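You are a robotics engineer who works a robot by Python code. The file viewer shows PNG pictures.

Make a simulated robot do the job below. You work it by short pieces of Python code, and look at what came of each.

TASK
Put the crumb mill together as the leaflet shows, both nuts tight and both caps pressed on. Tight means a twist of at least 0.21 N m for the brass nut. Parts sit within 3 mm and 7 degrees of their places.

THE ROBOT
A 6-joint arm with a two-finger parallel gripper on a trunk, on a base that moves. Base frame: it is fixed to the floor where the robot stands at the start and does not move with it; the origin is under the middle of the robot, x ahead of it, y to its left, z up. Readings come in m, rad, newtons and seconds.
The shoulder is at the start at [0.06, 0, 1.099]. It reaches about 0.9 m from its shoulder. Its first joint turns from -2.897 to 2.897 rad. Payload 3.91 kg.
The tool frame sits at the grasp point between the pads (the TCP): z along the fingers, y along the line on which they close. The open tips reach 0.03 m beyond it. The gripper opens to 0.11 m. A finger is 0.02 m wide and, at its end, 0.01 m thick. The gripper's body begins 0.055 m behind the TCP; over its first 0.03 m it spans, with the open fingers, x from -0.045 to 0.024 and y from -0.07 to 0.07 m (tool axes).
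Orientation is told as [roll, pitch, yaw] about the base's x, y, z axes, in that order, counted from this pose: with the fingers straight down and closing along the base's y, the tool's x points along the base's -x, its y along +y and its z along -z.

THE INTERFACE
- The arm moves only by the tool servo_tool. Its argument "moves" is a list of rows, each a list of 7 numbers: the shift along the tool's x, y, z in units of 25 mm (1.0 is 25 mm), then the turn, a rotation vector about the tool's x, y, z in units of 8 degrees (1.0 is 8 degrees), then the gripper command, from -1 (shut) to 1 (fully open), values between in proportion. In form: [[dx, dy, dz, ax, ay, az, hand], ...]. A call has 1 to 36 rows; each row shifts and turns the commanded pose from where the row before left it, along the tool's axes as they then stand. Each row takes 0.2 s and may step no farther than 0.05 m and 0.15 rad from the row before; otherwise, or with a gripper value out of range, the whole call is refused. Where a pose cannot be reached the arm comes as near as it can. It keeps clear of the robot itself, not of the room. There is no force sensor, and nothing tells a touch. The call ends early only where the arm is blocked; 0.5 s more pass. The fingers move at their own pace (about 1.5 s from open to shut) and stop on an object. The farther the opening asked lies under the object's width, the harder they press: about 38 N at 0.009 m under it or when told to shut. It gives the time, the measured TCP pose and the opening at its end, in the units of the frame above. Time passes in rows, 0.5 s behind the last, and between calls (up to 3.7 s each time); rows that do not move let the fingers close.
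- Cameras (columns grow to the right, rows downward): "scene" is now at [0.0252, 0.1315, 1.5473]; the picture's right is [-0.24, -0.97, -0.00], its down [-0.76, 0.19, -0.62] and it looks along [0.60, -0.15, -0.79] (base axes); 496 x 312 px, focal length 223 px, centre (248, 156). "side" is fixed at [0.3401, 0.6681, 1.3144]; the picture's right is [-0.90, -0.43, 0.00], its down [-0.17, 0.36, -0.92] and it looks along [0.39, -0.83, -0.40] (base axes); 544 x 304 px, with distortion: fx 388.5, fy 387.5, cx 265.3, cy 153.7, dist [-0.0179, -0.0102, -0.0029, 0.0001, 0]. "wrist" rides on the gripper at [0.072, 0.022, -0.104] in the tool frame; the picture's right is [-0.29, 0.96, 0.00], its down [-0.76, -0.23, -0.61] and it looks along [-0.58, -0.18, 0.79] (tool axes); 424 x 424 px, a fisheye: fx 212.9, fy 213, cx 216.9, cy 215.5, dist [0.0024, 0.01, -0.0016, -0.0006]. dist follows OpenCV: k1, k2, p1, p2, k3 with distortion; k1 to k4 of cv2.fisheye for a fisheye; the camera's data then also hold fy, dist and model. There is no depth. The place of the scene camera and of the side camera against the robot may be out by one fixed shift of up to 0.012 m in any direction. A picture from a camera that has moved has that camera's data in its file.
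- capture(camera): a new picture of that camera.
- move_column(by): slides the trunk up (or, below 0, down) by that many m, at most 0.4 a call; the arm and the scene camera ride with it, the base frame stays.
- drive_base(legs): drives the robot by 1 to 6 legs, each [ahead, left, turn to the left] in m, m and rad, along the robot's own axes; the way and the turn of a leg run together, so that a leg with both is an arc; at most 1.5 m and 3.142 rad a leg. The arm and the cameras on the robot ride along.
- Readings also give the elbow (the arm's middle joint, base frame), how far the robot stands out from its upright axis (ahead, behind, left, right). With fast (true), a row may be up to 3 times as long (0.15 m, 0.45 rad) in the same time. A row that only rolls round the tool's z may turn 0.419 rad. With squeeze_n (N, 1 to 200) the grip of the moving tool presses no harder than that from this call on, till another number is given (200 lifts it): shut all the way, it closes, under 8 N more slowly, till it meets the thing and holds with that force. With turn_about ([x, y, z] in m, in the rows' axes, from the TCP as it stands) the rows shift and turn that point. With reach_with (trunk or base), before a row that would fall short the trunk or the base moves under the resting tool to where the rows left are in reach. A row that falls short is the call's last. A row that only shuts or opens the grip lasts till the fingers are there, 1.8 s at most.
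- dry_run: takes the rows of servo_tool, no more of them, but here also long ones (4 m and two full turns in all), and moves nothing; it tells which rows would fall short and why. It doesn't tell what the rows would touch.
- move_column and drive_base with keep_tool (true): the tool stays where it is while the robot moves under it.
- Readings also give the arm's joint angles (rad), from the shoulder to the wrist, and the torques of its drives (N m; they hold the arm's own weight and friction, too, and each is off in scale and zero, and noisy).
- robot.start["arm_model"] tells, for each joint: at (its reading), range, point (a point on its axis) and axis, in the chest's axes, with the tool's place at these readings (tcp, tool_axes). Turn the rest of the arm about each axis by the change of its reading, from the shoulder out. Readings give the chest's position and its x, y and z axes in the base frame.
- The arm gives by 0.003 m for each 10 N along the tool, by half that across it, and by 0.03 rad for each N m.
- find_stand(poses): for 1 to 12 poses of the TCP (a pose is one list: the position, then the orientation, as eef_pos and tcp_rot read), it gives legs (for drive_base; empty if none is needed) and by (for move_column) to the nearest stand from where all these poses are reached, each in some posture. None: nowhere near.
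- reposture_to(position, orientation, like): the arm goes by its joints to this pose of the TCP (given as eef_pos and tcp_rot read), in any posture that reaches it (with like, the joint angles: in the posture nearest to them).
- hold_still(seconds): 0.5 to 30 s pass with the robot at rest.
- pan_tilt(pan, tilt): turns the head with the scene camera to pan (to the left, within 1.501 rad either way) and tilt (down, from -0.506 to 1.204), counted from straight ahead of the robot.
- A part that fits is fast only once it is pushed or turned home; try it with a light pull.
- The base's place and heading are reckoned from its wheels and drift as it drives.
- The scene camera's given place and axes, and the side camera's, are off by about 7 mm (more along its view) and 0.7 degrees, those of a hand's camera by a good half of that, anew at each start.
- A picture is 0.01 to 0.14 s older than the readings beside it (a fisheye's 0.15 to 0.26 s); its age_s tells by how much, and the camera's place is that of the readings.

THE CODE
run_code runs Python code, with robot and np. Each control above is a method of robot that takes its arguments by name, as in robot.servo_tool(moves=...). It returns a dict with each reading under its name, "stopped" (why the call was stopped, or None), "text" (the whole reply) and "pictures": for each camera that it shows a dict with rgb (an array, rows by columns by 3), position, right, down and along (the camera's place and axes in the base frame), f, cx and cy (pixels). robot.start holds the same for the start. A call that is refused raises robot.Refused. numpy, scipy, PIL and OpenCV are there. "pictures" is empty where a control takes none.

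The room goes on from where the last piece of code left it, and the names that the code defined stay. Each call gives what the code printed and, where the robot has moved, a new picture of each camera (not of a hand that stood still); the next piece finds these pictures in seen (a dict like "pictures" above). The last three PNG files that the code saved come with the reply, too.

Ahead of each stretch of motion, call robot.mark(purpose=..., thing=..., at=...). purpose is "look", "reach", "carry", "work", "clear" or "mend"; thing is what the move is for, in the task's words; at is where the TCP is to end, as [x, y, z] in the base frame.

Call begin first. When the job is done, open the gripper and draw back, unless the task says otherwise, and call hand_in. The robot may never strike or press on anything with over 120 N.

Request:
begin()

```text
The code runs in /workdir/runs/start0.
time: 0.0
eef_pos: [0.1959, -0.3833, 1.1872]
tcp_rot: [0.002, -0.001, 0.0]
opening: 0.1101
joint angles: [1.232, 0.29, 0.0, 1.384, 0.0, 1.468, -1.232]
joint torques: [2.06, -10.62, 0.06, -7.59, -0.37, -0.19, 0.22]
elbow: [0.0855, -0.0699, 1.4569]
trunk travel left (down, up): [-0.539, 0.051]
robot x, y, heading: [0.0033, -0.0018, -0.0]
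stands out: [0.296, 0.296, 0.296, 0.454]
chest position: [0.0004, 0.0005, 1.0989]
chest axes: [[1.0, 0.0, 0.0], [0.0, 1.0, 0.0003], [0.0, -0.0003, 1.0]]
head pan, tilt: [-0.239, 0.904]
at 0 s; pictures: scene, wrist, side
```

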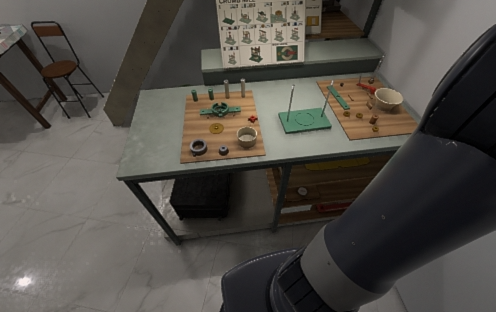

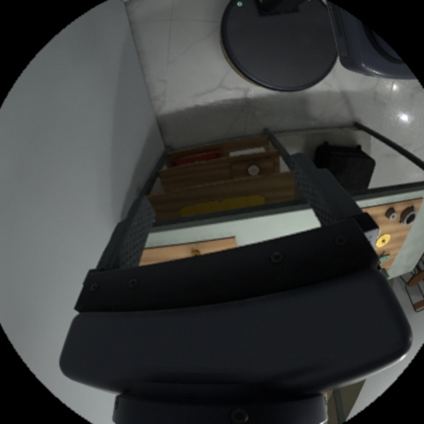

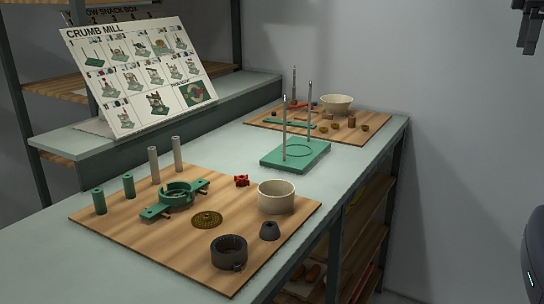

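```python
import numpy as np, cv2, json
from PIL import Image
print(robot.start.keys())
for k,v in robot.start.items():
    if k not in('pictures','text'): print(k, v)
for c,p in robot.start['pictures'].items():
    print(c,{k:(v if k!='rgb' else v.shape) for k,v in p.items()})
def up(p,box,s,name,interp=cv2.INTER_CUBIC):
    im=p['rgb'] if isinstance(p,dict) else p
    x0,y0,x1,y1=box
    c=cv2.resize(im[y0:y1,x0:x1],None,fx=s,fy=s,interpolation=interp)
    Image.fromarray(c).save(name)
P0=robot.start['pictures']
up(P0['side'],(50,5,230,145),7,'a.png')
up(P0['scene'],(170,0,430,170),5,'b.png')
up(P0['side'],(60,55,420,304),4,'c.png')
```

```text
dict_keys(['stopped', 'text', 'time', 'eef_pos', 'tcp_rot', 'opening', 'joint angles', 'joint torques', 'elbow', 'trunk travel left (down, up)', 'robot x, y, heading', 'stands out', 'chest position', 'chest axes', 'head pan, tilt', 'pictures', 'arm_model'])
stopped None
time 0.0
eef_pos [0.1959, -0.3833, 1.1872]
tcp_rot [0.002, -0.001, 0.0]
opening 0.1101
joint angles [1.232, 0.29, 0.0, 1.384, 0.0, 1.468, -1.232]
joint torques [2.06, -10.62, 0.06, -7.59, -0.37, -0.19, 0.22]
elbow [0.0855, -0.0699, 1.4569]
trunk travel left (down, up) [-0.539, 0.051]
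robot x, y, heading [0.0033, -0.0018, -0.0]
stands out [0.296, 0.296, 0.296, 0.454]
chest position [0.0004, 0.0005, 1.0989]
chest axes [[1.0, 0.0, 0.0], [0.0, 1.0, 0.0003], [0.0, -0.0003, 1.0]]
head pan, tilt [-0.239, 0.904]
arm_model {'at': [1.2329, 0.29007, 0.0, 1.38405, 0.0, 1.4673, -1.2329], 'range': [[-2.86234, 2.86234], [-1.46608, 2.05949], [0.0, 0.0], [0.03491, 2.6529], [-2.86234, 2.86234], [-2.00713, 2.00713], [-3.00197, 3.00197]], 'point': [[0.06, 0.0003, -0.1655], [0.06, 0.0003, 0.0002], [0.0704, -0.0291, 0.1048], [0.085, -0.0707, 0.3576], [0.1194, -0.1687, 0.3166], [0.1948, -0.3831, 0.2931], [0.1948, -0.3831, 0.2231]], 'axis': [[0.0, -0.0003, -1.0], [0.9435, 0.3314, -0.0001], [0.0, 0.0, 0.0], [0.9435, 0.3314, -0.0001], [0.3297, -0.9385, -0.1029], [0.9435, 0.3314, -0.0002], [0.0, -0.0004, -1.0]], 'slides': [False, False, False, False, False, False, False], 'tcp': [0.1947, -0.3832, 0.0881], 'tool_axes': [[-1.0, 0.0, 0.0], [0.0, 1.0, -0.0004], [0.0, -0.0004, -1.0]]}
scene {'position': array([0.0252, 0.1315, 1.5473]), 'right': array([-2.369e-01, -9.715e-01, -3.000e-04]), 'down': array([-0.7637,  0.1864, -0.6181]), 'along': array([ 0.6006, -0.1462, -0.7861]), 'f': 223.0, 'cx': 248.0, 'cy': 156.0, 'age_s': 0.045, 'rgb': (312, 496, 3)}
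wrist {'position': array([ 0.1228, -0.3627,  1.2907]), 'right': array([2.894e-01, 9.572e-01, 6.000e-04]), 'down': array([ 0.7596, -0.23  ,  0.6084]), 'along': array([ 0.5825, -0.1756, -0.7936]), 'f': 212.9, 'cx': 216.9, 'cy': 215.5, 'fy': 213.0, 'dist': array([ 0.0024,  0.01  , -0.0016, -0.0006]), 'model': 'fisheye', 'age_s': 0.193, 'rgb': (424, 424, 3)}
side {'position': array([0.3401, 0.6681, 1.3144]), 'right': array([-0.9049, -0.4257,  0.    ]), 'down': array([-0.171 ,  0.3634, -0.9158]), 'along': array([ 0.3899, -0.8287, -0.4016]), 'f': 388.5, 'cx': 265.3, 'cy': 153.7, 'fy': 387.5, 'dist': array([-0.0179, -0.0102, -0.0029,  0.0001,  0.    ]), 'model': 'radial', 'age_s': 0.038, 'rgb': (304, 544, 3)}
at 0 s; pictures: a.png, b.png, c.png
```

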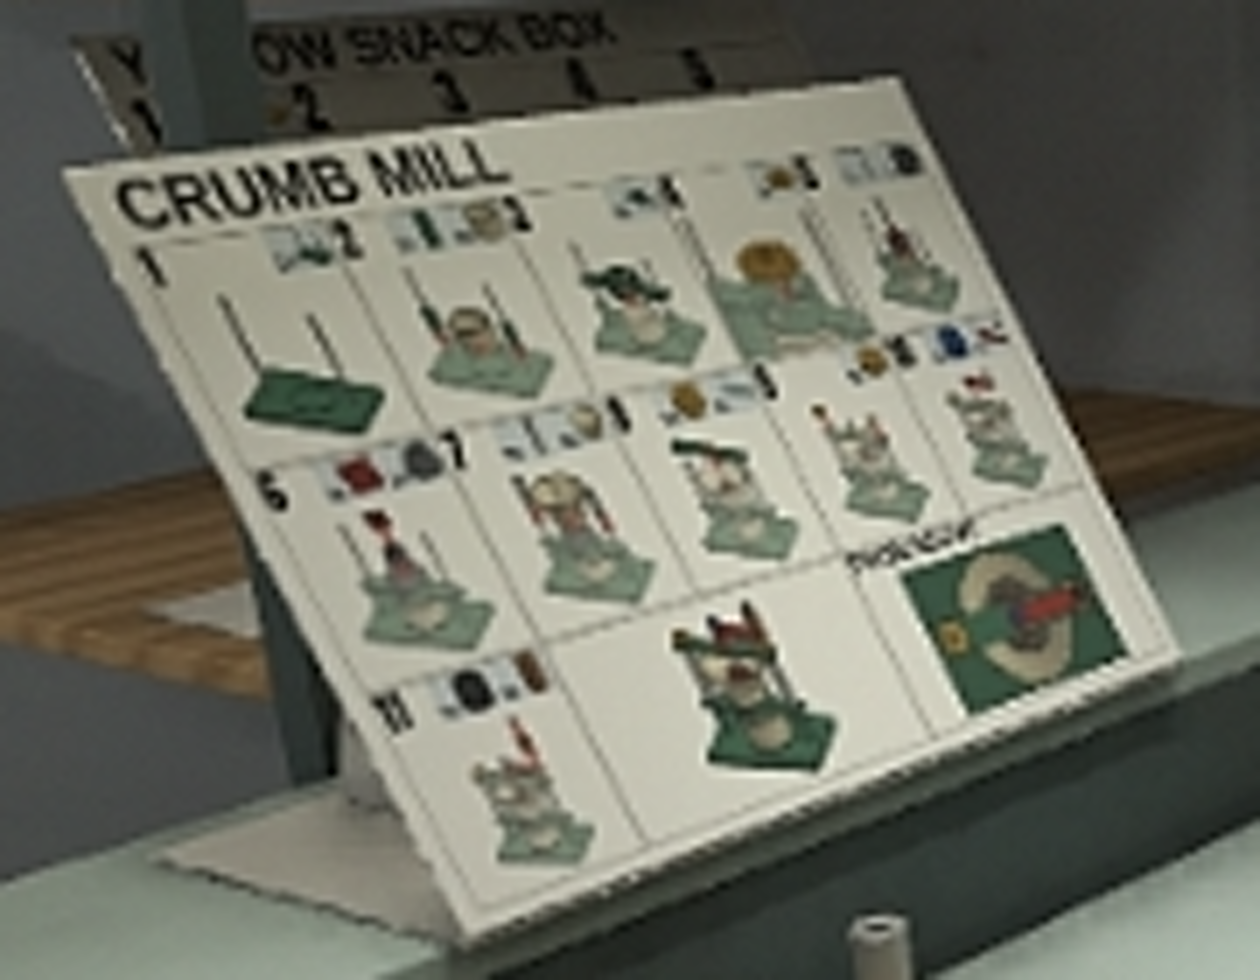

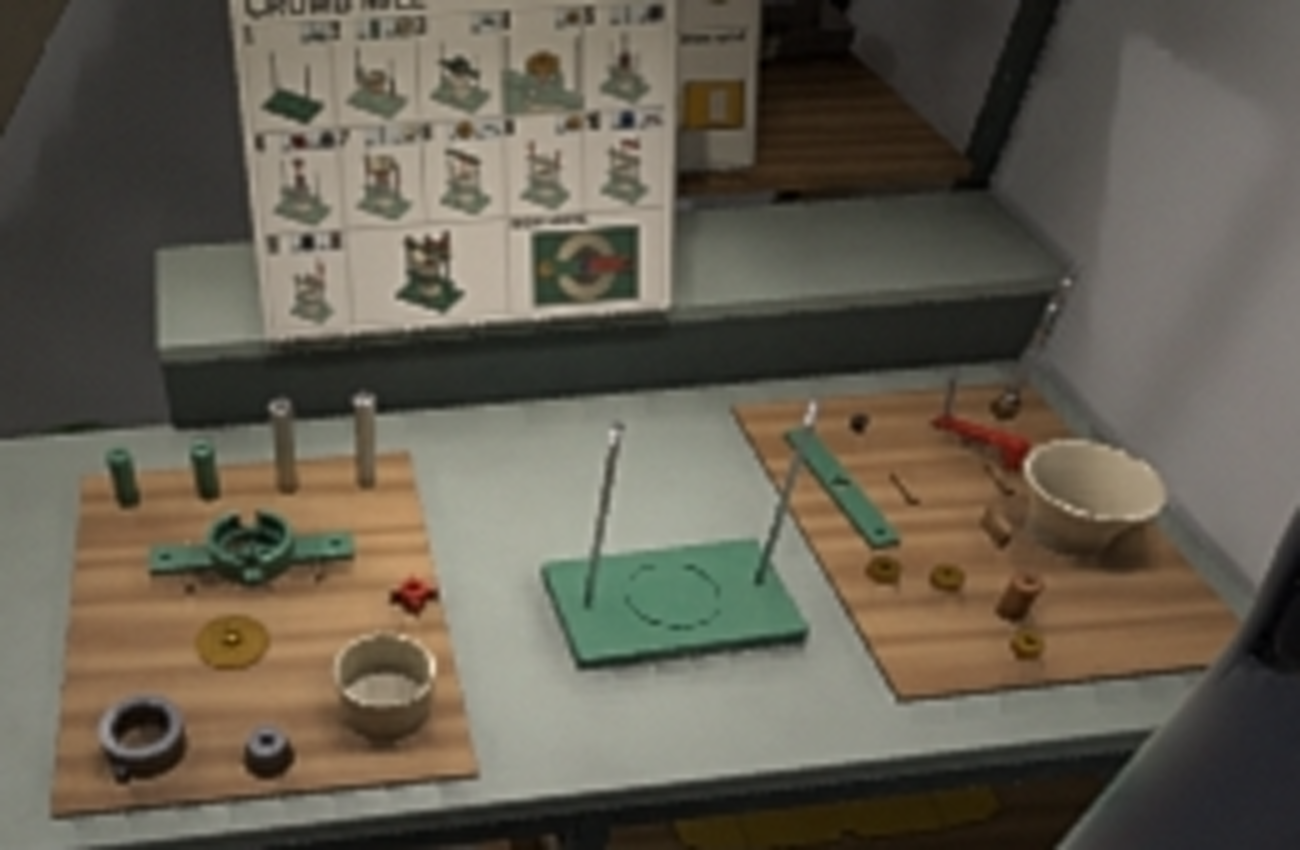

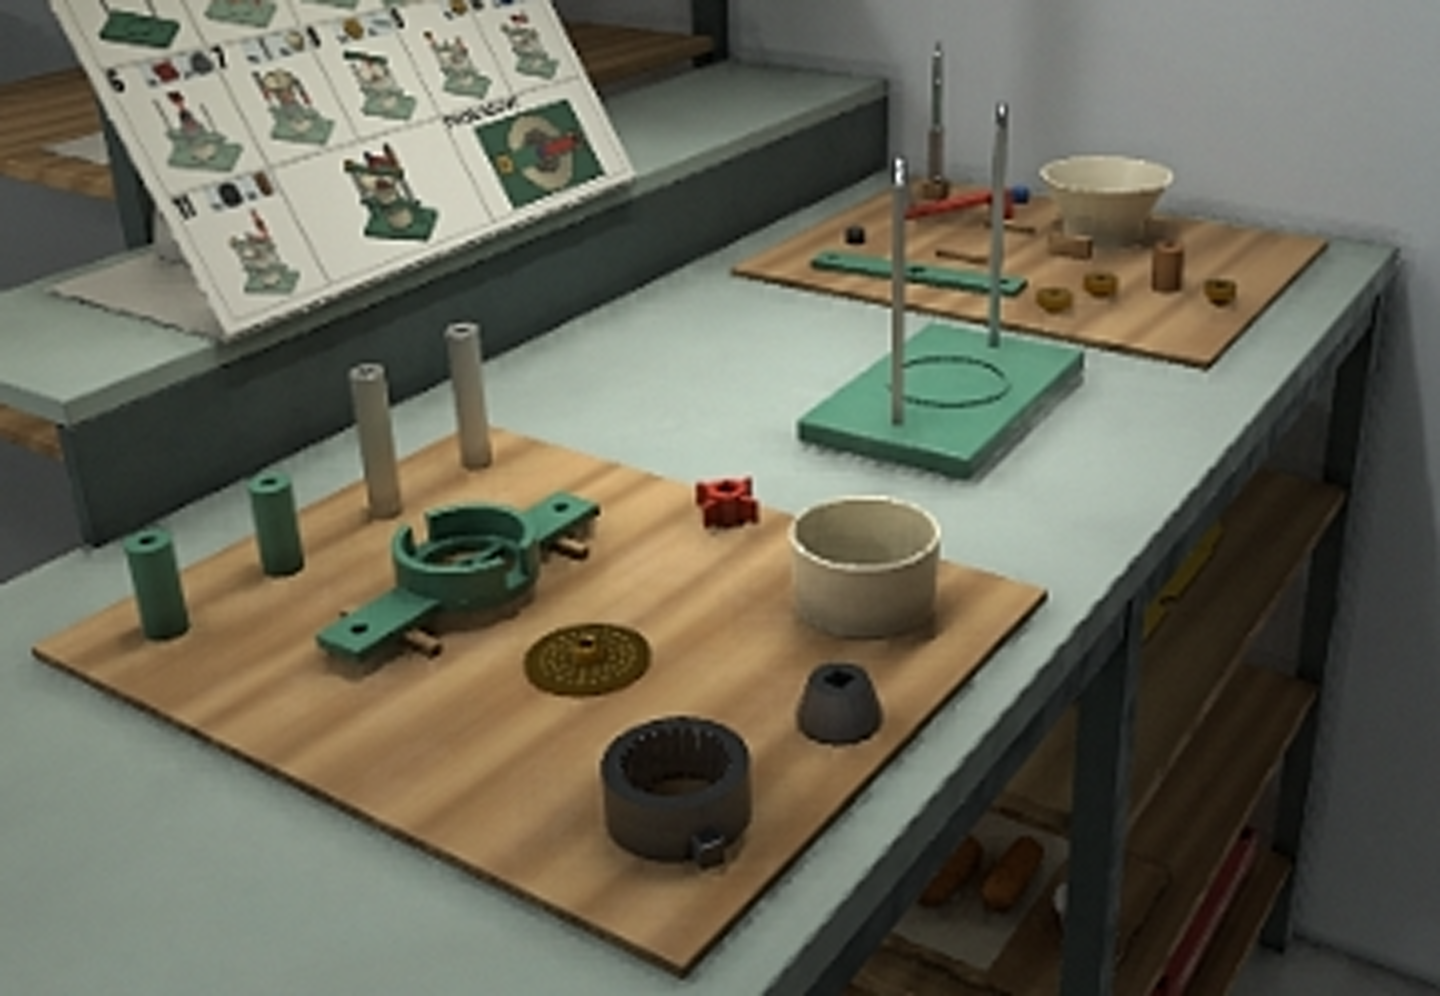

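```python
import time, os
print(os.getcwd())
from scipy.spatial.transform import Rotation as Rot
from scipy.optimize import least_squares
def camR(p): return np.stack([p['right'],p['down'],p['along']],1)
def orth(R):
    u,s,vt=np.linalg.svd(R); return u@vt
def proj(p,X):
    X=np.atleast_2d(np.asarray(X,float))
    c=(X-p['position'])@orth(camR(p))
    fy=p.get('fy',p['f']); m=p.get('model')
    if m=='fisheye':
        r=np.hypot(c[:,0],c[:,1]); th=np.arctan2(r,c[:,2]); k=p['dist']
        td=th*(1+k[0]*th**2+k[1]*th**4+k[2]*th**6+k[3]*th**8)
        s=td/np.maximum(r,1e-12); x=c[:,0]*s;y=c[:,1]*s
    else:
        x=c[:,0]/c[:,2];y=c[:,1]/c[:,2]
        if m=='radial':
            k1,k2,p1,p2,k3=p['dist'];r2=x*x+y*y;f=1+k1*r2+k2*r2**2+k3*r2**3
            x,y=x*f+2*p1*x*y+p2*(r2+2*x*x),y*f+p1*(r2+2*y*y)+2*p2*x*y
    return np.stack([p['f']*x+p['cx'],fy*y+p['cy']],1)
def ray(p,uv):
    uv=np.atleast_2d(np.asarray(uv,float)); fy=p.get('fy',p['f']); m=p.get('model')
    x=(uv[:,0]-p['cx'])/p['f'];y=(uv[:,1]-p['cy'])/fy
    if m=='fisheye':
        td=np.hypot(x,y);th=td.copy();k=p['dist']
        for i in range(20): th=td/(1+k[0]*th**2+k[1]*th**4+k[2]*th**6+k[3]*th**8)
        s=np.sin(th)/np.maximum(td,1e-12); d=np.stack([x*s,y*s,np.cos(th)],1)
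    else:
        if m=='radial':
            k1,k2,p1,p2,k3=p['dist'];x0,y0=x.copy(),y.copy()
            for i in range(20):
                r2=x*x+y*y;f=1+k1*r2+k2*r2**2+k3*r2**3
                x,y=(x0-2*p1*x*y-p2*(r2+2*x*x))/f,(y0-p1*(r2+2*y*y)-2*p2*x*y)/f
        d=np.stack([x,y,np.ones_like(x)],1); d/=np.linalg.norm(d,axis=1)[:,None]
    return d@orth(camR(p)).T
def onz(p,uv,z):
    d=ray(p,uv); t=(z-p['position'][2])/d[:,2]; return p['position']+d*t[:,None]
def tri(obs):
    A=np.zeros((3,3));b=np.zeros(3)
    for p,uv in obs:
        d=ray(p,uv)[0];M=np.eye(3)-np.outer(d,d);A+=M;b+=M@p['position']
    X=np.linalg.solve(A,b)
    return X,[np.round(proj(p,X)[0]-np.array(uv),1) for p,uv in obs]
np.set_printoptions(precision=4,suppress=True,linewidth=160)
S=P0['scene'];D=P0['side']
sb=lambda u,v:(170+(u+.5)/5-.5,(v+.5)/5-.5)
sc=lambda u,v:(60+(u+.5)/4-.5,55+(v+.5)/4-.5)
sa=lambda u,v:(50+(u+.5)/7-.5,5+(v+.5)/7-.5)
pts={'matL near-left':((53,812),(682,970)),'matL near-right':((478,775),(1047,593)),'matL far-left':((84,476),(34,651)),'matL far-right':((408,453),(497,427)),
'matR near-left':((899,698),(1210,363)),'matR far-left':((733,408),(732,269)),
'postL top':((617,425),(899,158)),'postR top':((812,402),(1002,103)),'postL bot':((588,605),(897,423)),'postR bot':((760,583),(994,346)),
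'base nl':((579,660),(968,461)),'base nr':((806,626),(1083,350)),'base fl':((543,565),(799,421)),
'gsp1':((120,455),(148,540)),'gsp2':((203,449),(269,482)),'lsp1':((280,404),(367,371)),'lsp2':((364,398),(461,328)),
'sieve':((232,635),(587,641)),'cone':((268,739),(840,677)),'star':((413,590),(727,488)),'ring':((142,724),(676,758)),'cup':((385,668),(865,535)),'hopper':((1095,482),(1106,173)),
'leaf bl':((266,341),(228,335)),'leaf br':((670,308),(634,178)),'shaft top':((1066,280),(938,43)),'knob':((1026,583),(1168,246)),'blackcap':((859,420),(855,231)),
'nutA':((883,567),(1054,294)),'nutB':((947,574),(1100,280)),'nutC':((1027,642),(1220,286))}
for k,(a,b) in pts.items():
    print(k,*tri([(S,sb(*a)),(D,sc(*b))]))
```

```text
/workdir/runs/start0
matL near-left [0.5906 0.2644 0.8546] [array([ 0. , -0.6]), array([0.8, 1.1])]
matL near-right [ 0.5436 -0.0644  0.8623] [array([-0. , -0.9]), array([1. , 1.2])]
matL far-left [1.0198 0.2121 0.8523] [array([-0.2, -0.9]), array([1.2, 1.6])]
matL far-right [ 0.9531 -0.1111  0.867 ] [array([-0. , -0.1]), array([0.1, 0.2])]
matR near-left [ 0.5319 -0.4208  0.871 ] [array([-0. , -0.7]), array([0.6, 0.7])]
matR far-left [ 0.9595 -0.4688  0.8647] [array([-0.1, -1.1]), array([0.9, 1.3])]
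postL top [ 0.6955 -0.2049  1.0589] [array([-0.1, -1.4]), array([1.1, 1.7])]
postR top [ 0.6812 -0.3559  1.0636] [array([-0.1, -1.2]), array([0.9, 1.4])]
postL bot [ 0.6944 -0.2082  0.8769] [array([-0.1, -1.1]), array([1. , 1.4])]
postR bot [ 0.6821 -0.3657  0.8784] [array([-0. , -0.8]), array([0.7, 1. ])]
base nl [ 0.6332 -0.1784  0.8752] [array([-0. , -0.9]), array([0.9, 1.2])]
base nr [ 0.6172 -0.3764  0.883 ] [array([-0. , -0.7]), array([0.6, 0.8])]
base fl [ 0.7574 -0.1879  0.8742] [array([-0.1, -1.1]), array([1.1, 1.5])]
gsp1 [0.9647 0.1701 0.9109] [array([-0.3, -1.3]), array([1.8, 2.4])]
gsp2 [0.9537 0.0922 0.9121] [array([-0.3, -1.4]), array([1.6, 2.3])]
lsp1 [0.9421 0.0161 0.9548] [array([-0.2, -1.1]), array([1.2, 1.8])]
lsp2 [ 0.932  -0.0615  0.9562] [array([-0.2, -1.3]), array([1.3, 1.9])]
sieve [0.7384 0.1009 0.8713] [array([-0.1, -1.3]), array([1.5, 2.1])]
cone [0.5998 0.0915 0.8852] [array([-0. , -0.9]), array([1.1, 1.4])]
star [ 0.7436 -0.0619  0.884 ] [array([-0.1, -1.3]), array([1.4, 1.9])]
ring [0.6364 0.1853 0.8885] [array([-0.1, -1. ]), array([1.3, 1.8])]
cup [ 0.6322 -0.0104  0.9061] [array([-0. , -0.7]), array([0.8, 1. ])]
hopper [ 0.6869 -0.6789  0.9308] [array([ 0. , -1.4]), array([0.9, 1.3])]
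leaf bl [1.0556 0.0105 0.9549] [array([-0.4, -1.5]), array([1.6, 2.4])]
leaf br [ 1.0115 -0.3989  0.9582] [array([-0.1, -1.2]), array([1. , 1.5])]
shaft top [ 0.8689 -0.7238  1.0225] [array([ 0., -2.]), array([1.2, 1.9])]
knob [ 0.6007 -0.5643  0.9085] [array([-0. , -1.2]), array([0.9, 1.2])]
blackcap [ 0.8879 -0.5723  0.8799] [array([-0. , -1.1]), array([0.8, 1.2])]
nutA [ 0.6706 -0.4778  0.8843] [array([-0., -1.]), array([0.8, 1.1])]
nutB [ 0.6473 -0.5276  0.8846] [array([-0. , -0.8]), array([0.6, 0.8])]
nutC [ 0.5519 -0.5436  0.8884] [array([-0. , -0.9]), array([0.7, 0.9])]
at 0 s; pictures: none, as the robot has not moved
```

```python
up(S,(100,100,430,260),4,'a.png')
up(D,(300,0,544,304),4,'b.png')
up(P0['wrist'],(0,0,424,424),3,'c.png')
print(onz(S,[(117,177),(131,91),(250,163.5),(400,145)],0.858))
print(onz(S,[(178,243),(273,228)],0))
print(tri([(S,sb(228,5)),(D,sa(70,185))]))
print(onz(D,[sc(1398,250),sc(760,990),sc(1140,590)],0.858))
```

```text
[[ 0.5705  0.4925  0.858 ]
 [ 1.1033  0.4833  0.858 ]
 [ 0.5145  0.0045  0.858 ]
 [ 0.46   -0.6142  0.858 ]]
[[ 0.5931  0.4802  0.    ]
 [ 0.5392 -0.1745  0.    ]]
(array([1.195 , 0.0012, 1.2021]), [array([-1. , -2.8]), array([2.7, 4.1])])
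[[ 0.4418 -0.8093  0.858 ]
 [ 0.5582  0.2621  0.858 ]
 [ 0.5022 -0.101   0.858 ]]
at 0 s; pictures: a.png, b.png, c.png
```

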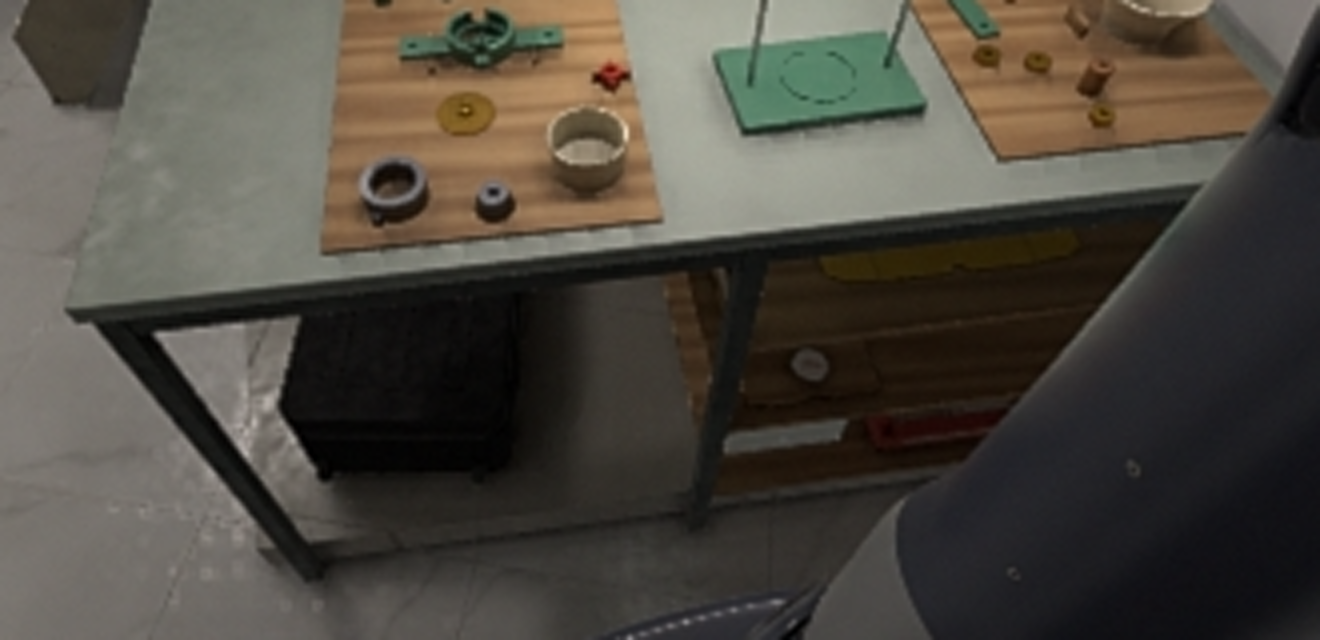

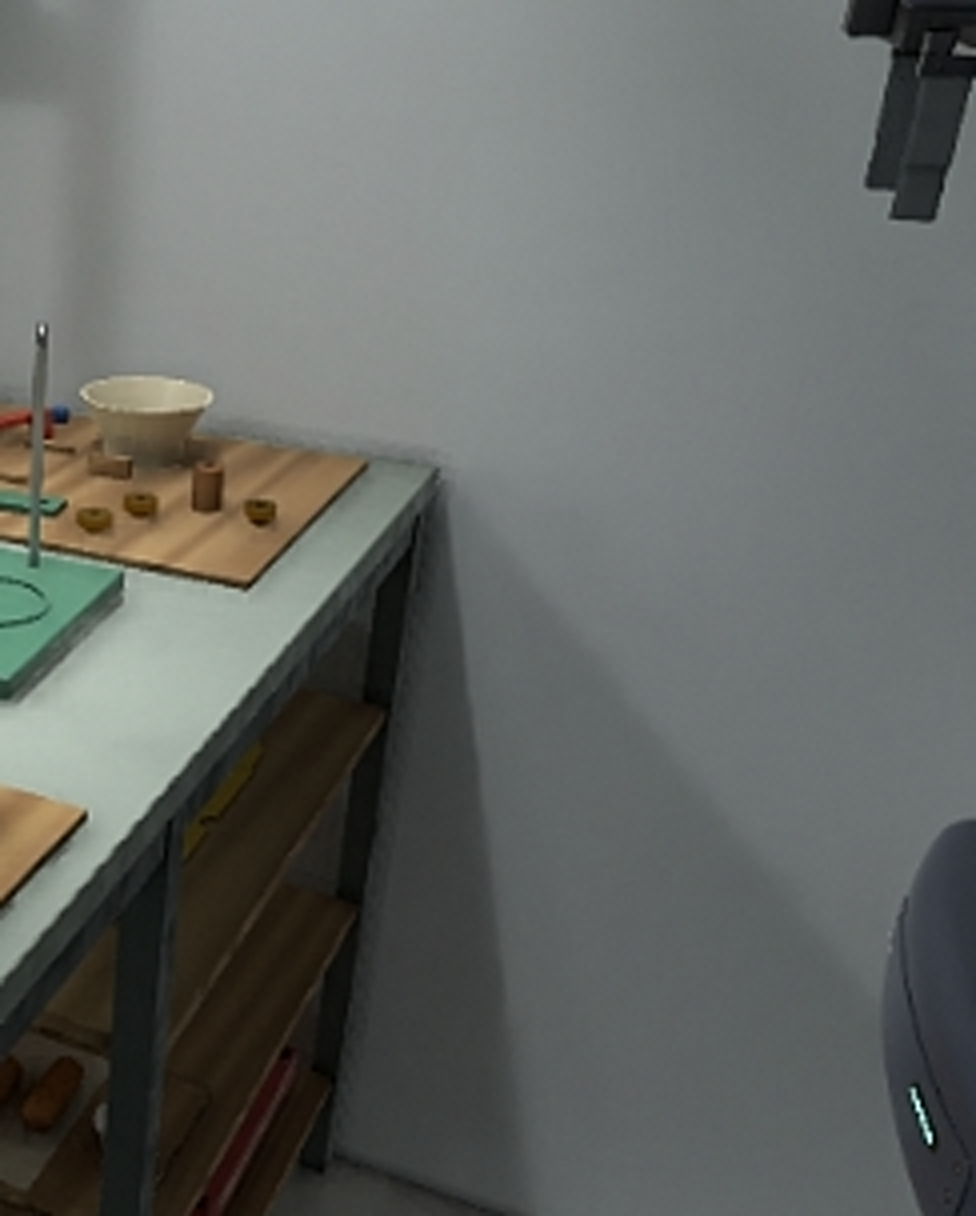

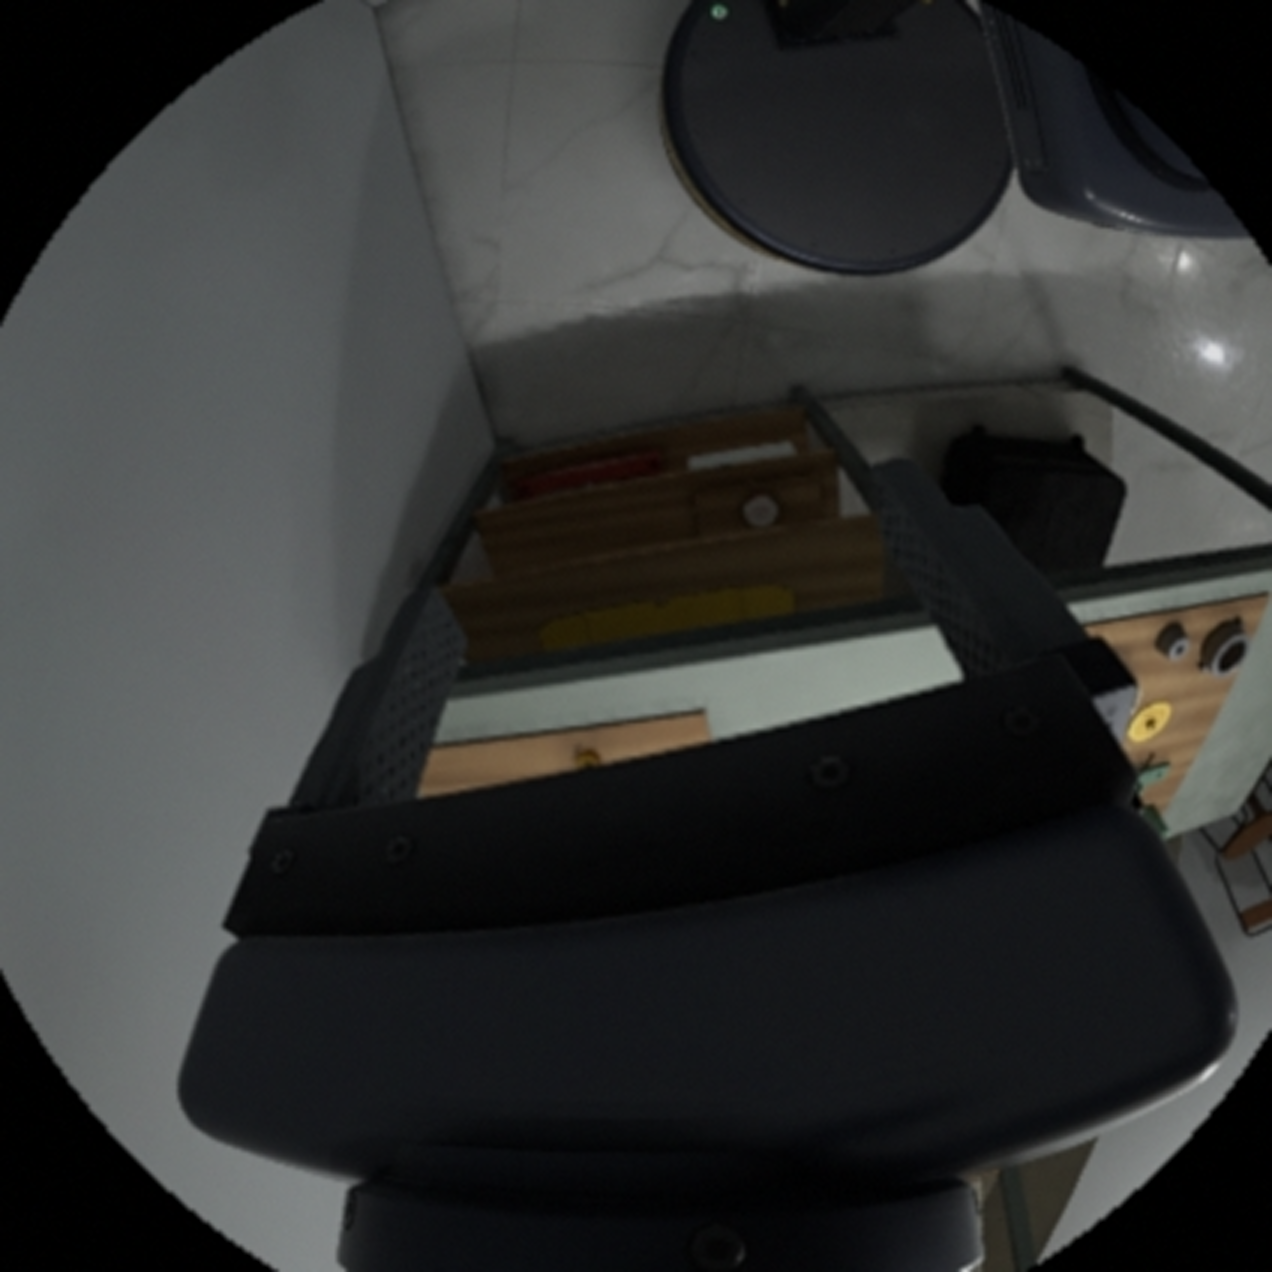

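```python
AM=robot.start['arm_model']
R0=np.diag([-1.,1,-1])
def rpy2R(r): return Rot.from_euler('xyz',r).as_matrix()@R0
def R2rpy(R): return Rot.from_matrix(R@R0.T).as_euler('xyz')
def Rz(a): return Rot.from_rotvec([0,0,a]).as_matrix()
def Ry(a): return Rot.from_rotvec([0,a,0]).as_matrix()
def Rx(a): return Rot.from_rotvec([a,0,0]).as_matrix()
rad=np.radians; deg=np.degrees
def TR(yaw,tilt=0,spin=0):
    "fingers lean 'tilt' deg from straight down toward heading 'yaw' deg; spin about the fingers"
    return Rz(rad(yaw))@Ry(-rad(tilt))@Rz(rad(spin))@R0
JI=[0,1,3,4,5,6]
def fk(q,st,full=False):
    R=np.eye(3);t=np.zeros(3);pts=[]
    for i in range(7):
        a=np.array(AM['axis'][i]);p=np.array(AM['point'][i])
        pts.append(R@p+t)
        if i==2: continue
        Ri=Rot.from_rotvec(a/np.linalg.norm(a)*(q[i]-AM['at'][i])).as_matrix()
        t=R@(p-Ri@p)+t;R=R@Ri
    C=orth(np.array(st['chest axes']).T);c=np.array(st['chest position'])
    p=C@(R@np.array(AM['tcp'])+t)+c;Rt=C@R@orth(np.array(AM['tool_axes']).T)
    if full: return p,Rt,[C@x+c for x in pts]
    return p,Rt
LO=np.array(AM['range'])[JI,0];HI=np.array(AM['range'])[JI,1]
def ik(p,R,q0,st):
    def f(x):
        q=np.zeros(7);q[JI]=x;pp,RR=fk(q,st)
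        return np.r_[pp-p,0.3*Rot.from_matrix(RR@R.T).as_rotvec()]
    r=least_squares(f,np.clip(np.array(q0)[JI],LO+1e-4,HI-1e-4),bounds=(LO,HI),xtol=1e-6,ftol=1e-8)
    q=np.zeros(7);q[JI]=r.x
    return q,np.linalg.norm(r.fun)
ST=robot.start; LOG=[]; PICS=[]
print(fk(ST['joint angles'],ST))
def show(r):
    print('t',r['time'],'pos',r['eef_pos'],'rot',r['tcp_rot'],'open',r['opening'],'stopped',r['stopped']); print(' q',r['joint angles'],'tau',r['joint torques'],'chest',r['chest position'])
robot.mark(purpose='reach',thing='the bench with the crumb mill parts',at=[0.345,-0.60,1.187])
ST=robot.drive_base(legs=[[0.195,-0.187,-0.0986]])
print(ST['text'])
```

```text
(array([ 0.1954, -0.3825,  1.1869]), array([[-1.    ,  0.    , -0.0002],
       [ 0.    ,  1.    ,  0.0004],
       [ 0.0002,  0.0004, -1.    ]]))
time: 2.1
eef_pos: [0.3356, -0.5953, 1.1874]
tcp_rot: [0.001, -0.001, -0.1]
opening: 0.1101
joint angles: [1.232, 0.29, 0.0, 1.384, 0.0, 1.468, -1.234]
joint torques: [2.06, -10.6, -0.04, -7.34, -0.33, -0.2, 0.22]
elbow: [0.2571, -0.2734, 1.4593]
trunk travel left (down, up): [-0.539, 0.051]
robot x, y, heading: [0.1781, -0.1932, -0.105]
stands out: [0.296, 0.296, 0.296, 0.454]
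chest position: [0.1796, -0.195, 1.0998]
chest axes: [[0.9949, -0.1007, 0.0], [0.1007, 0.9949, 0.0003], [0.0, -0.0003, 1.0]]
head pan, tilt: [-0.239, 0.904]
at 2 s; pictures: scene, wrist, side
```

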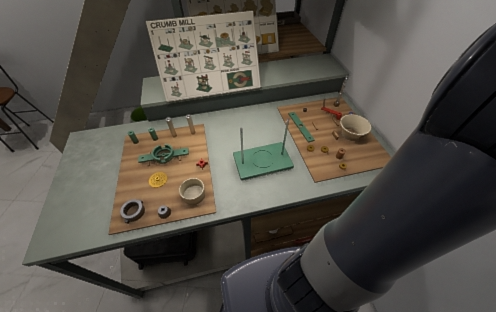

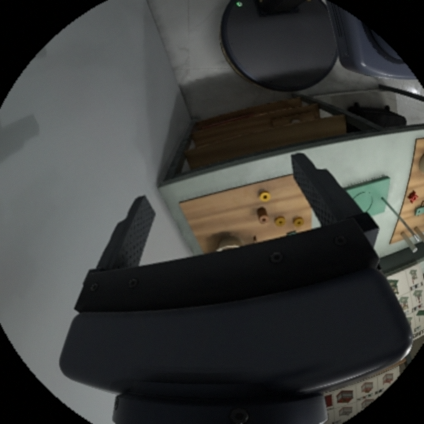

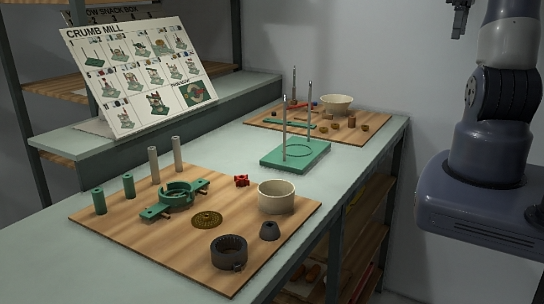

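```python
P1=seen
for c,p in seen.items(): print(c,{k:(v if k!='rgb' else v.shape) for k,v in p.items()})
up(seen['scene'],(140,5,270,105),9,'a.png')
up(seen['scene'],(270,65,400,185),9,'b.png')
up(seen['scene'],(105,105,225,235),9,'c.png')
```

```text
scene {'position': array([ 0.2191, -0.0664,  1.5473]), 'right': array([-0.3336, -0.9427, -0.0003]), 'down': array([-0.741 ,  0.2624, -0.6181]), 'along': array([ 0.5828, -0.2059, -0.7861]), 'f': 223.0, 'cx': 248.0, 'cy': 156.0, 'age_s': 0.045, 'rgb': (312, 496, 3)}
wrist {'position': array([ 0.2673, -0.5677,  1.2908]), 'right': array([ 0.3846,  0.9231, -0.0001]), 'down': array([ 0.7323, -0.305 ,  0.6088]), 'along': array([ 0.5619, -0.2342, -0.7933]), 'f': 212.9, 'cx': 216.9, 'cy': 215.5, 'fy': 213.0, 'dist': array([ 0.0024,  0.01  , -0.0016, -0.0006]), 'model': 'fisheye', 'age_s': 0.193, 'rgb': (424, 424, 3)}
side {'position': array([0.3401, 0.6681, 1.3144]), 'right': array([-0.9049, -0.4257,  0.    ]), 'down': array([-0.171 ,  0.3634, -0.9158]), 'along': array([ 0.3899, -0.8287, -0.4016]), 'f': 388.5, 'cx': 265.3, 'cy': 153.7, 'fy': 387.5, 'dist': array([-0.0179, -0.0102, -0.0029,  0.0001,  0.    ]), 'model': 'radial', 'age_s': 0.038, 'rgb': (304, 544, 3)}
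at 2 s; pictures: a.png, b.png, c.png
```

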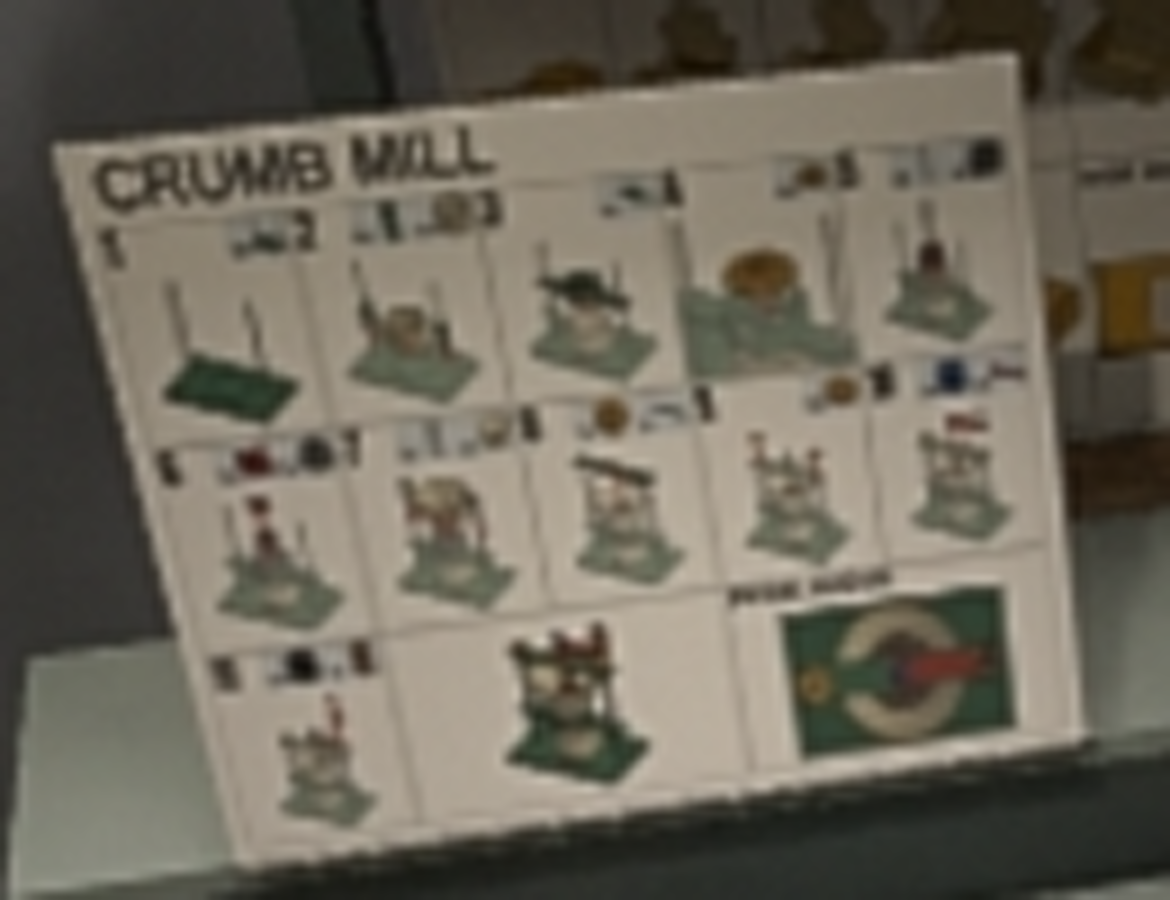

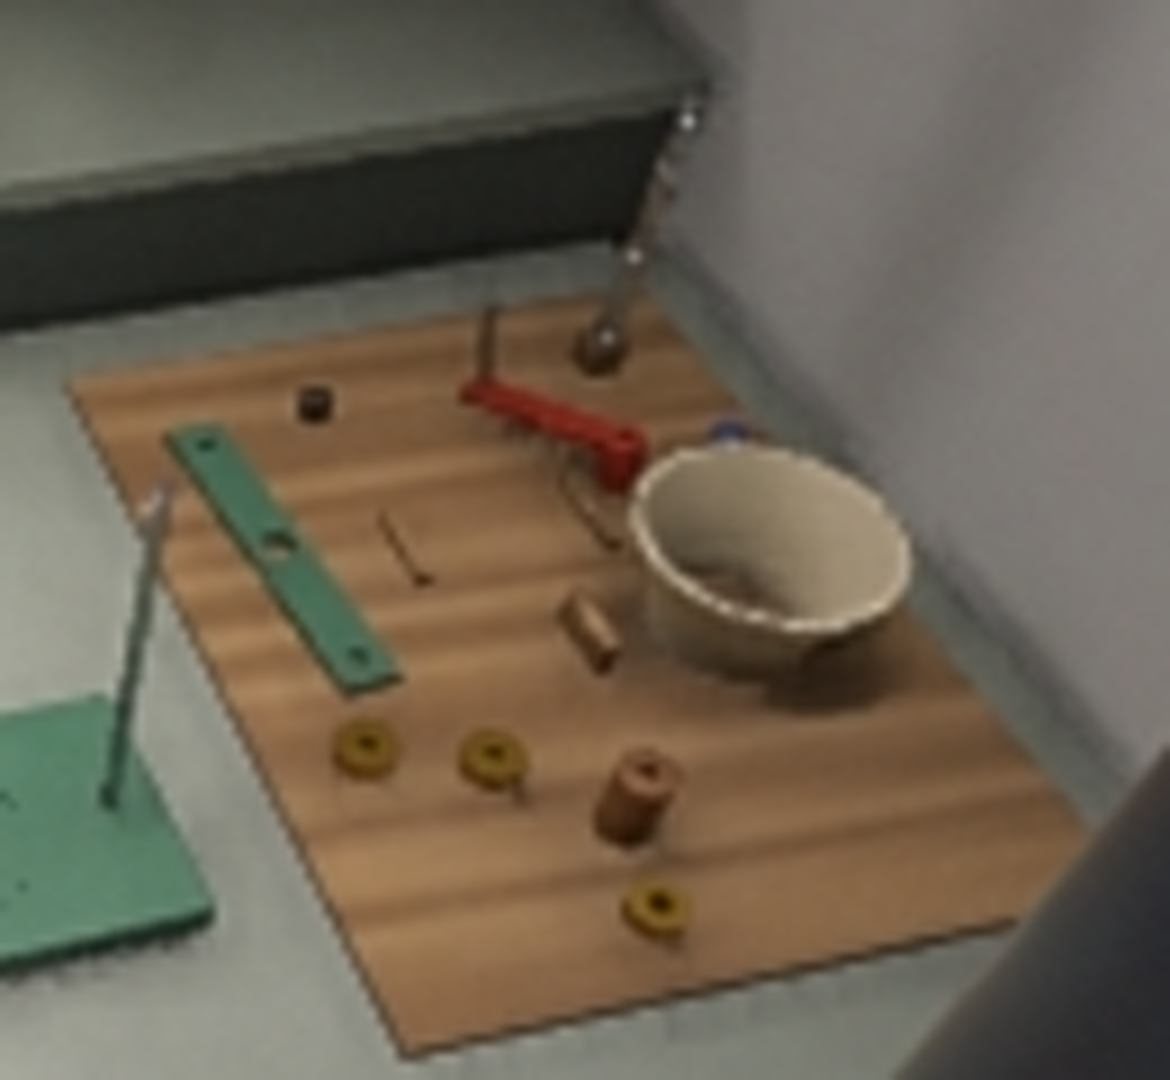

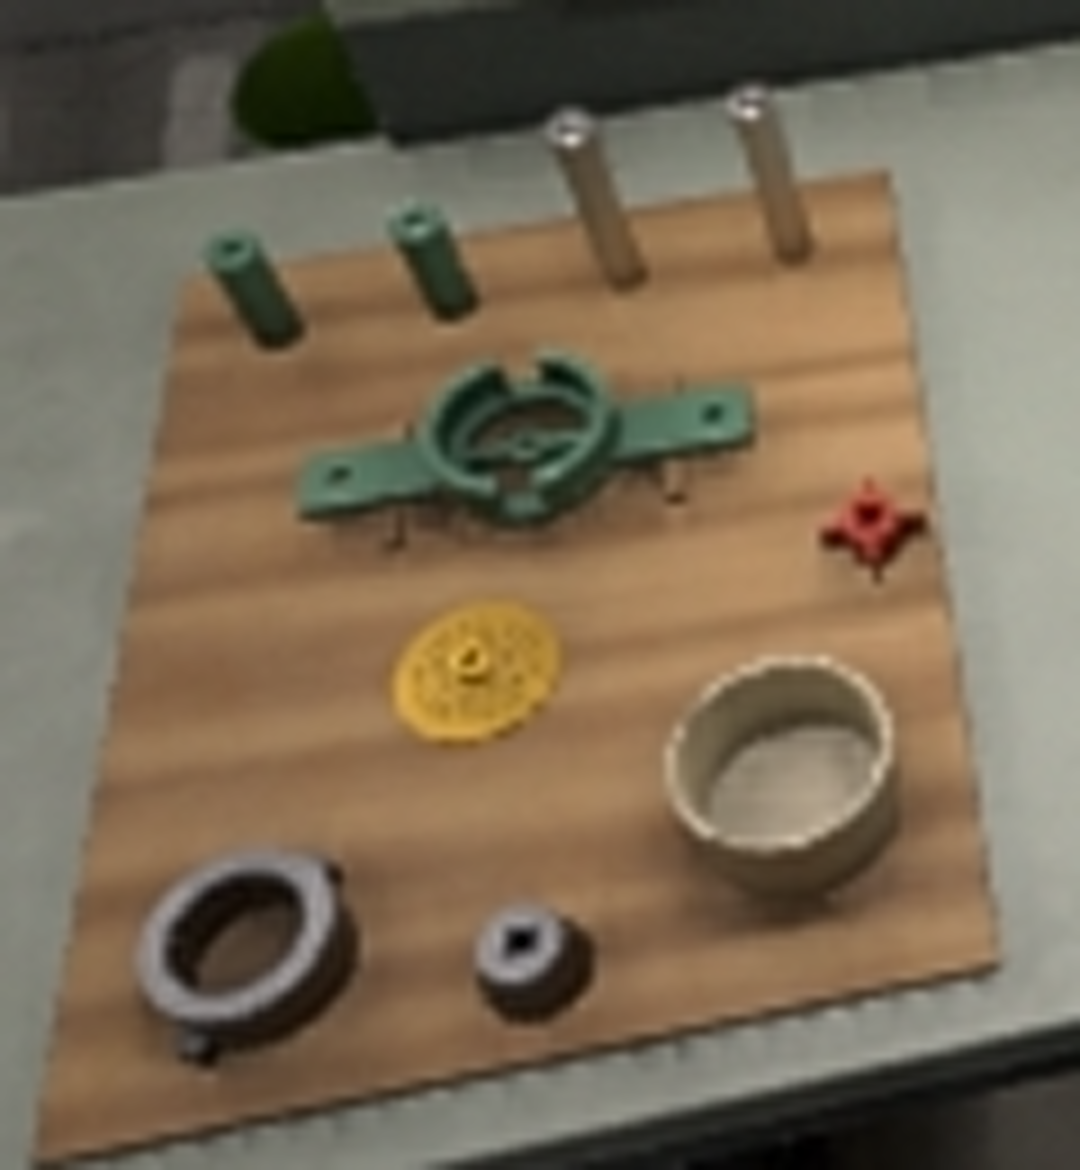

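```python
from scipy.spatial.transform import Slerp
PSI=-5.65
U=np.array([np.cos(rad(PSI)),np.sin(rad(PSI)),0]);V=np.array([-U[1],U[0],0]);Z=np.array([0,0,1.])
O=np.array([0.688,-0.287,0])
def T(u,v,z): return O+u*U+v*V+z*Z
def toT(p): p=np.asarray(p)-O; return np.array([p@U,p@V,p@Z])
CMD={'p':np.array(ST['eef_pos']),'R':rpy2R(ST['tcp_rot']),'g':1.0}
def gcmd(w): return float(np.clip(w/0.055-1,-1,1))
def seg(p0,R0_,p1,R1,v=0.04,w=0.13,n=None,ease=True):
    ang=np.linalg.norm(Rot.from_matrix(R0_.T@R1).as_rotvec()); d=np.linalg.norm(p1-p0)
    if n is None: n=max(1,int(np.ceil(max(d/v,ang/w)*(1.3 if ease else 1))))
    s=np.arange(1,n+1)/n
    if ease and n>2: s=0.5*s+0.5*(3*s**2-2*s**3)
    rv=Rot.from_matrix(R0_.T@R1).as_rotvec()
    return [(p0+(p1-p0)*t,R0_@Rot.from_rotvec(rv*t).as_matrix()) for t in s]
def plan(wps,start=None):
    "wps: list of dict(p,R,w(opening),v,n,wait)"
    st=start or CMD
    p,R,g=st['p'],st['R'],st['g'];out=[]
    for wp in wps:
        p1=np.array(wp.get('p',p),float);R1=wp.get('R',R);g=gcmd(wp['w']) if 'w' in wp else g
        for pp,RR in seg(p,R,p1,R1,wp.get('v',0.04),wp.get('om',0.13),wp.get('n'),wp.get('ease',True)): out.append((pp,RR,g))
        out+= [(p1,R1,g)]*wp.get('wait',0)
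        p,R=p1,R1
    return out
def smooth(poses,k=1,start=None):
    "round the corners of a path (ends kept)"
    st=start or CMD
    P=[(st['p'],st['R'],st['g'])]+list(poses)
    for _ in range(k):
        Q=[P[0]]
        for i in range(1,len(P)-1):
            p=0.25*P[i-1][0]+0.5*P[i][0]+0.25*P[i+1][0]
            R=orth(0.25*P[i-1][1]+0.5*P[i][1]+0.25*P[i+1][1]);Q.append((p,R,P[i][2]))
        P=Q+[P[-1]]
    return P[1:]
def rows_of(poses,p,R):
    rows=[]
    for pp,RR,g in poses:
        rows.append([float(x) for x in np.r_[R.T@(pp-p)/0.025,Rot.from_matrix(R.T@RR).as_rotvec()/rad(8),g]]);p,R=pp,RR
    return rows
def check(poses,q=None,verbose=True,st=None):
    st=st or ST
    q=np.array(st['joint angles']) if q is None else q;worst=0;qs=[]
    for pp,RR,g in poses:
        q,e=ik(pp,RR,q,st);worst=max(worst,e);qs.append(q)
    qs=np.array(qs)
    if verbose: print('rows',len(poses),'worst ik err %.4f'%worst,'q end',qs[-1].round(2),'min',qs.min(0).round(2),'max',qs.max(0).round(2),'max dq',np.abs(np.diff(qs,axis=0)).max().round(2) if len(qs)>1 else 0)
    return qs
def dry(poses):
    r=robot.dry_run(moves=rows_of(poses[:36],CMD['p'],CMD['R']));print(r['text'])
# views
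Ra=TR(PSI-25,25); pa=T(-0.02,-0.30,1.09)
Rb=TR(PSI,62);  pb=T(0.345,0.035,1.165)
Rc=TR(PSI+10,62);  pc=T(0.345,0.20,1.165)
def campos(p,R): return p+R@np.array([0.072,0.022,-0.104])
for p,R in((pa,Ra),(pb,Rb),(pc,Rc)): print(toT(campos(p,R)),toT(p+0.03*R[:,2]))
LB=np.array([1.0556,0.0105,0.955]);LR=np.array([1.0115,-0.399,0.958]);LT=np.array([1.195,0.0012,1.202])
ln=np.cross(LR-LB,LT-LB);ln/=np.linalg.norm(ln);print(ln,toT(LB),toT(LR),toT(LT))
for p,R in((pb,Rb),(pc,Rc)): print('cam dist',(campos(p,R)-LB)@ln,'tip',(p+0.03*R[:,2]-LB)@ln)
ps=plan([dict(p=pa,R=Ra),dict(p=pb,R=Rb),dict(p=pc,R=Rc)]);check(ps);dry(ps)
```

```text
[-0.1097 -0.2339  1.1538] [-0.0085 -0.3054  1.0628]
[0.2194 0.057  1.1503] [0.3715 0.035  1.1509]
[0.2175 0.1999 1.1503] [0.3711 0.2046 1.1509]
[-0.8652  0.0968  0.492 ] [0.3365 0.3322 0.955 ] [ 0.333  -0.0796  0.958 ] [0.4762 0.3367 1.202 ]
cam dist 0.19497989490765155 tip 0.06263578160331308
cam dist 0.19823394715934217 tip 0.06487364557942359
rows 34 worst ik err 0.0000 q end [-0.2   1.05  0.    0.57 -0.06  0.44  0.06] min [-0.2   0.3   0.    0.57 -0.06  0.38 -1.18] max [1.2  1.05 0.   1.44 0.2  1.44 0.06] max dq 0.1
every row is in reach
at 2 s; pictures: scene, wrist, side
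```

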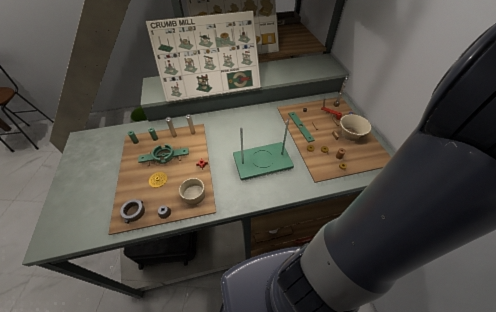

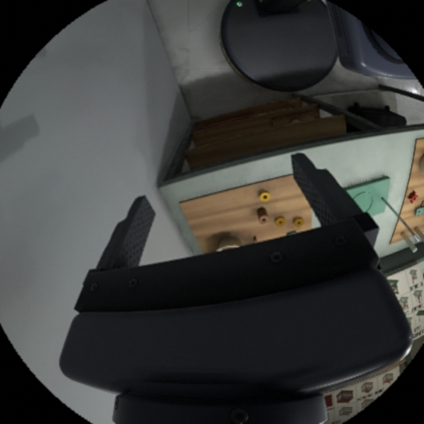

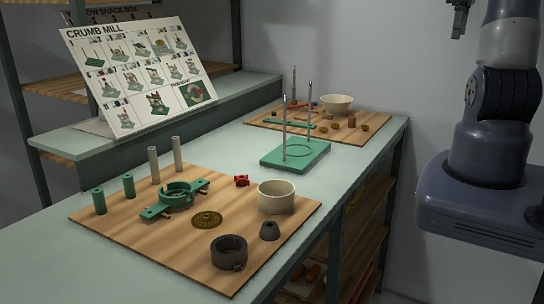

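```python
def run(poses,**kw):
    global ST
    poses=list(poses)
    while poses:
        n=len(poses) if len(poses)<=36 else (len(poses)+1)//2 if len(poses)<=72 else 36
        ch,poses=poses[:n],poses[n:]
        r=robot.servo_tool(moves=rows_of(ch,CMD['p'],CMD['R']),**kw)
        ST=r;CMD.update(p=ch[-1][0],R=ch[-1][1],g=ch[-1][2])
        LOG.append(dict(r={k:v for k,v in r.items() if k!='pictures'},cmd=dict(CMD)))
        if r['stopped']:
            print('STOPPED',r['stopped']);print(r['text']);CMD.update(p=np.array(r['eef_pos']),R=rpy2R(r['tcp_rot']));break
    show(r)
    print(' err(T) mm',((toT(r['eef_pos'])-toT(CMD['p']))*1000).round(1),'rot deg',deg(Rot.from_matrix(rpy2R(r['tcp_rot'])@CMD['R'].T).as_rotvec()).round(2),'T',toT(r['eef_pos']))
    return r
VW={}
def snap(name,cams=('wrist','scene','side')):
    d={}
    for c in cams:
        r=robot.capture(camera=c);d[c]=r['pictures'][c]
    d['st']={k:v for k,v in r.items() if k!='pictures'};d['cmd']=dict(CMD);VW[name]=d
    return d
robot.mark(purpose='look',thing='the leaflet',at=list(T(0.345,0.035,1.12)))
Ra=TR(PSI-20,22); pa=T(-0.02,-0.23,1.14)
r=run(plan([dict(p=pa,R=Ra)]))
print(r['text'], r['pictures'].keys())
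d=snap('a');print(d['st'])
up(d['wrist'],(0,0,424,300),3,'a.png')
up(d['side'],(250,0,480,170),5,'b.png')
```

```text
t 5.1 pos [0.6451, -0.5158, 1.138] rot [-0.002, -0.382, -0.446] open 0.1101 stopped None
 q [0.595, 0.419, 0.0, 1.414, 0.113, 0.939, -0.298] tau [2.08, -13.99, 0.27, -7.36, -0.21, -0.61, 0.15] chest [0.1801, -0.1947, 1.0998]
 err(T) mm [-0.2 -1.9 -2. ] rot deg [-0.05  0.15  0.05] T [-0.0202 -0.2319  1.138 ]
time: 5.1
eef_pos: [0.6451, -0.5158, 1.138]
tcp_rot: [-0.002, -0.382, -0.446]
opening: 0.1101
joint angles: [0.595, 0.419, 0.0, 1.414, 0.113, 0.939, -0.298]
joint torques: [2.08, -13.99, 0.27, -7.36, -0.21, -0.61, 0.15]
elbow: [0.3327, -0.2783, 1.4461]
joints allow a turn about the tool's z of: [3.316, -2.618]
trunk travel left (down, up): [-0.539, 0.051]
robot x, y, heading: [0.1781, -0.1931, -0.105]
stands out: [0.536, 0.296, 0.296, 0.341]
chest position: [0.1801, -0.1947, 1.0998]
chest axes: [[0.9949, -0.1006, -0.0005], [0.1006, 0.9949, 0.0001], [0.0005, -0.0001, 1.0]]
head pan, tilt: [-0.239, 0.904] dict_keys([])
{'stopped': None, 'text': 'taken', 'taken': ''}
at 5 s; pictures: scene, wrist, side, a.png, b.png
```

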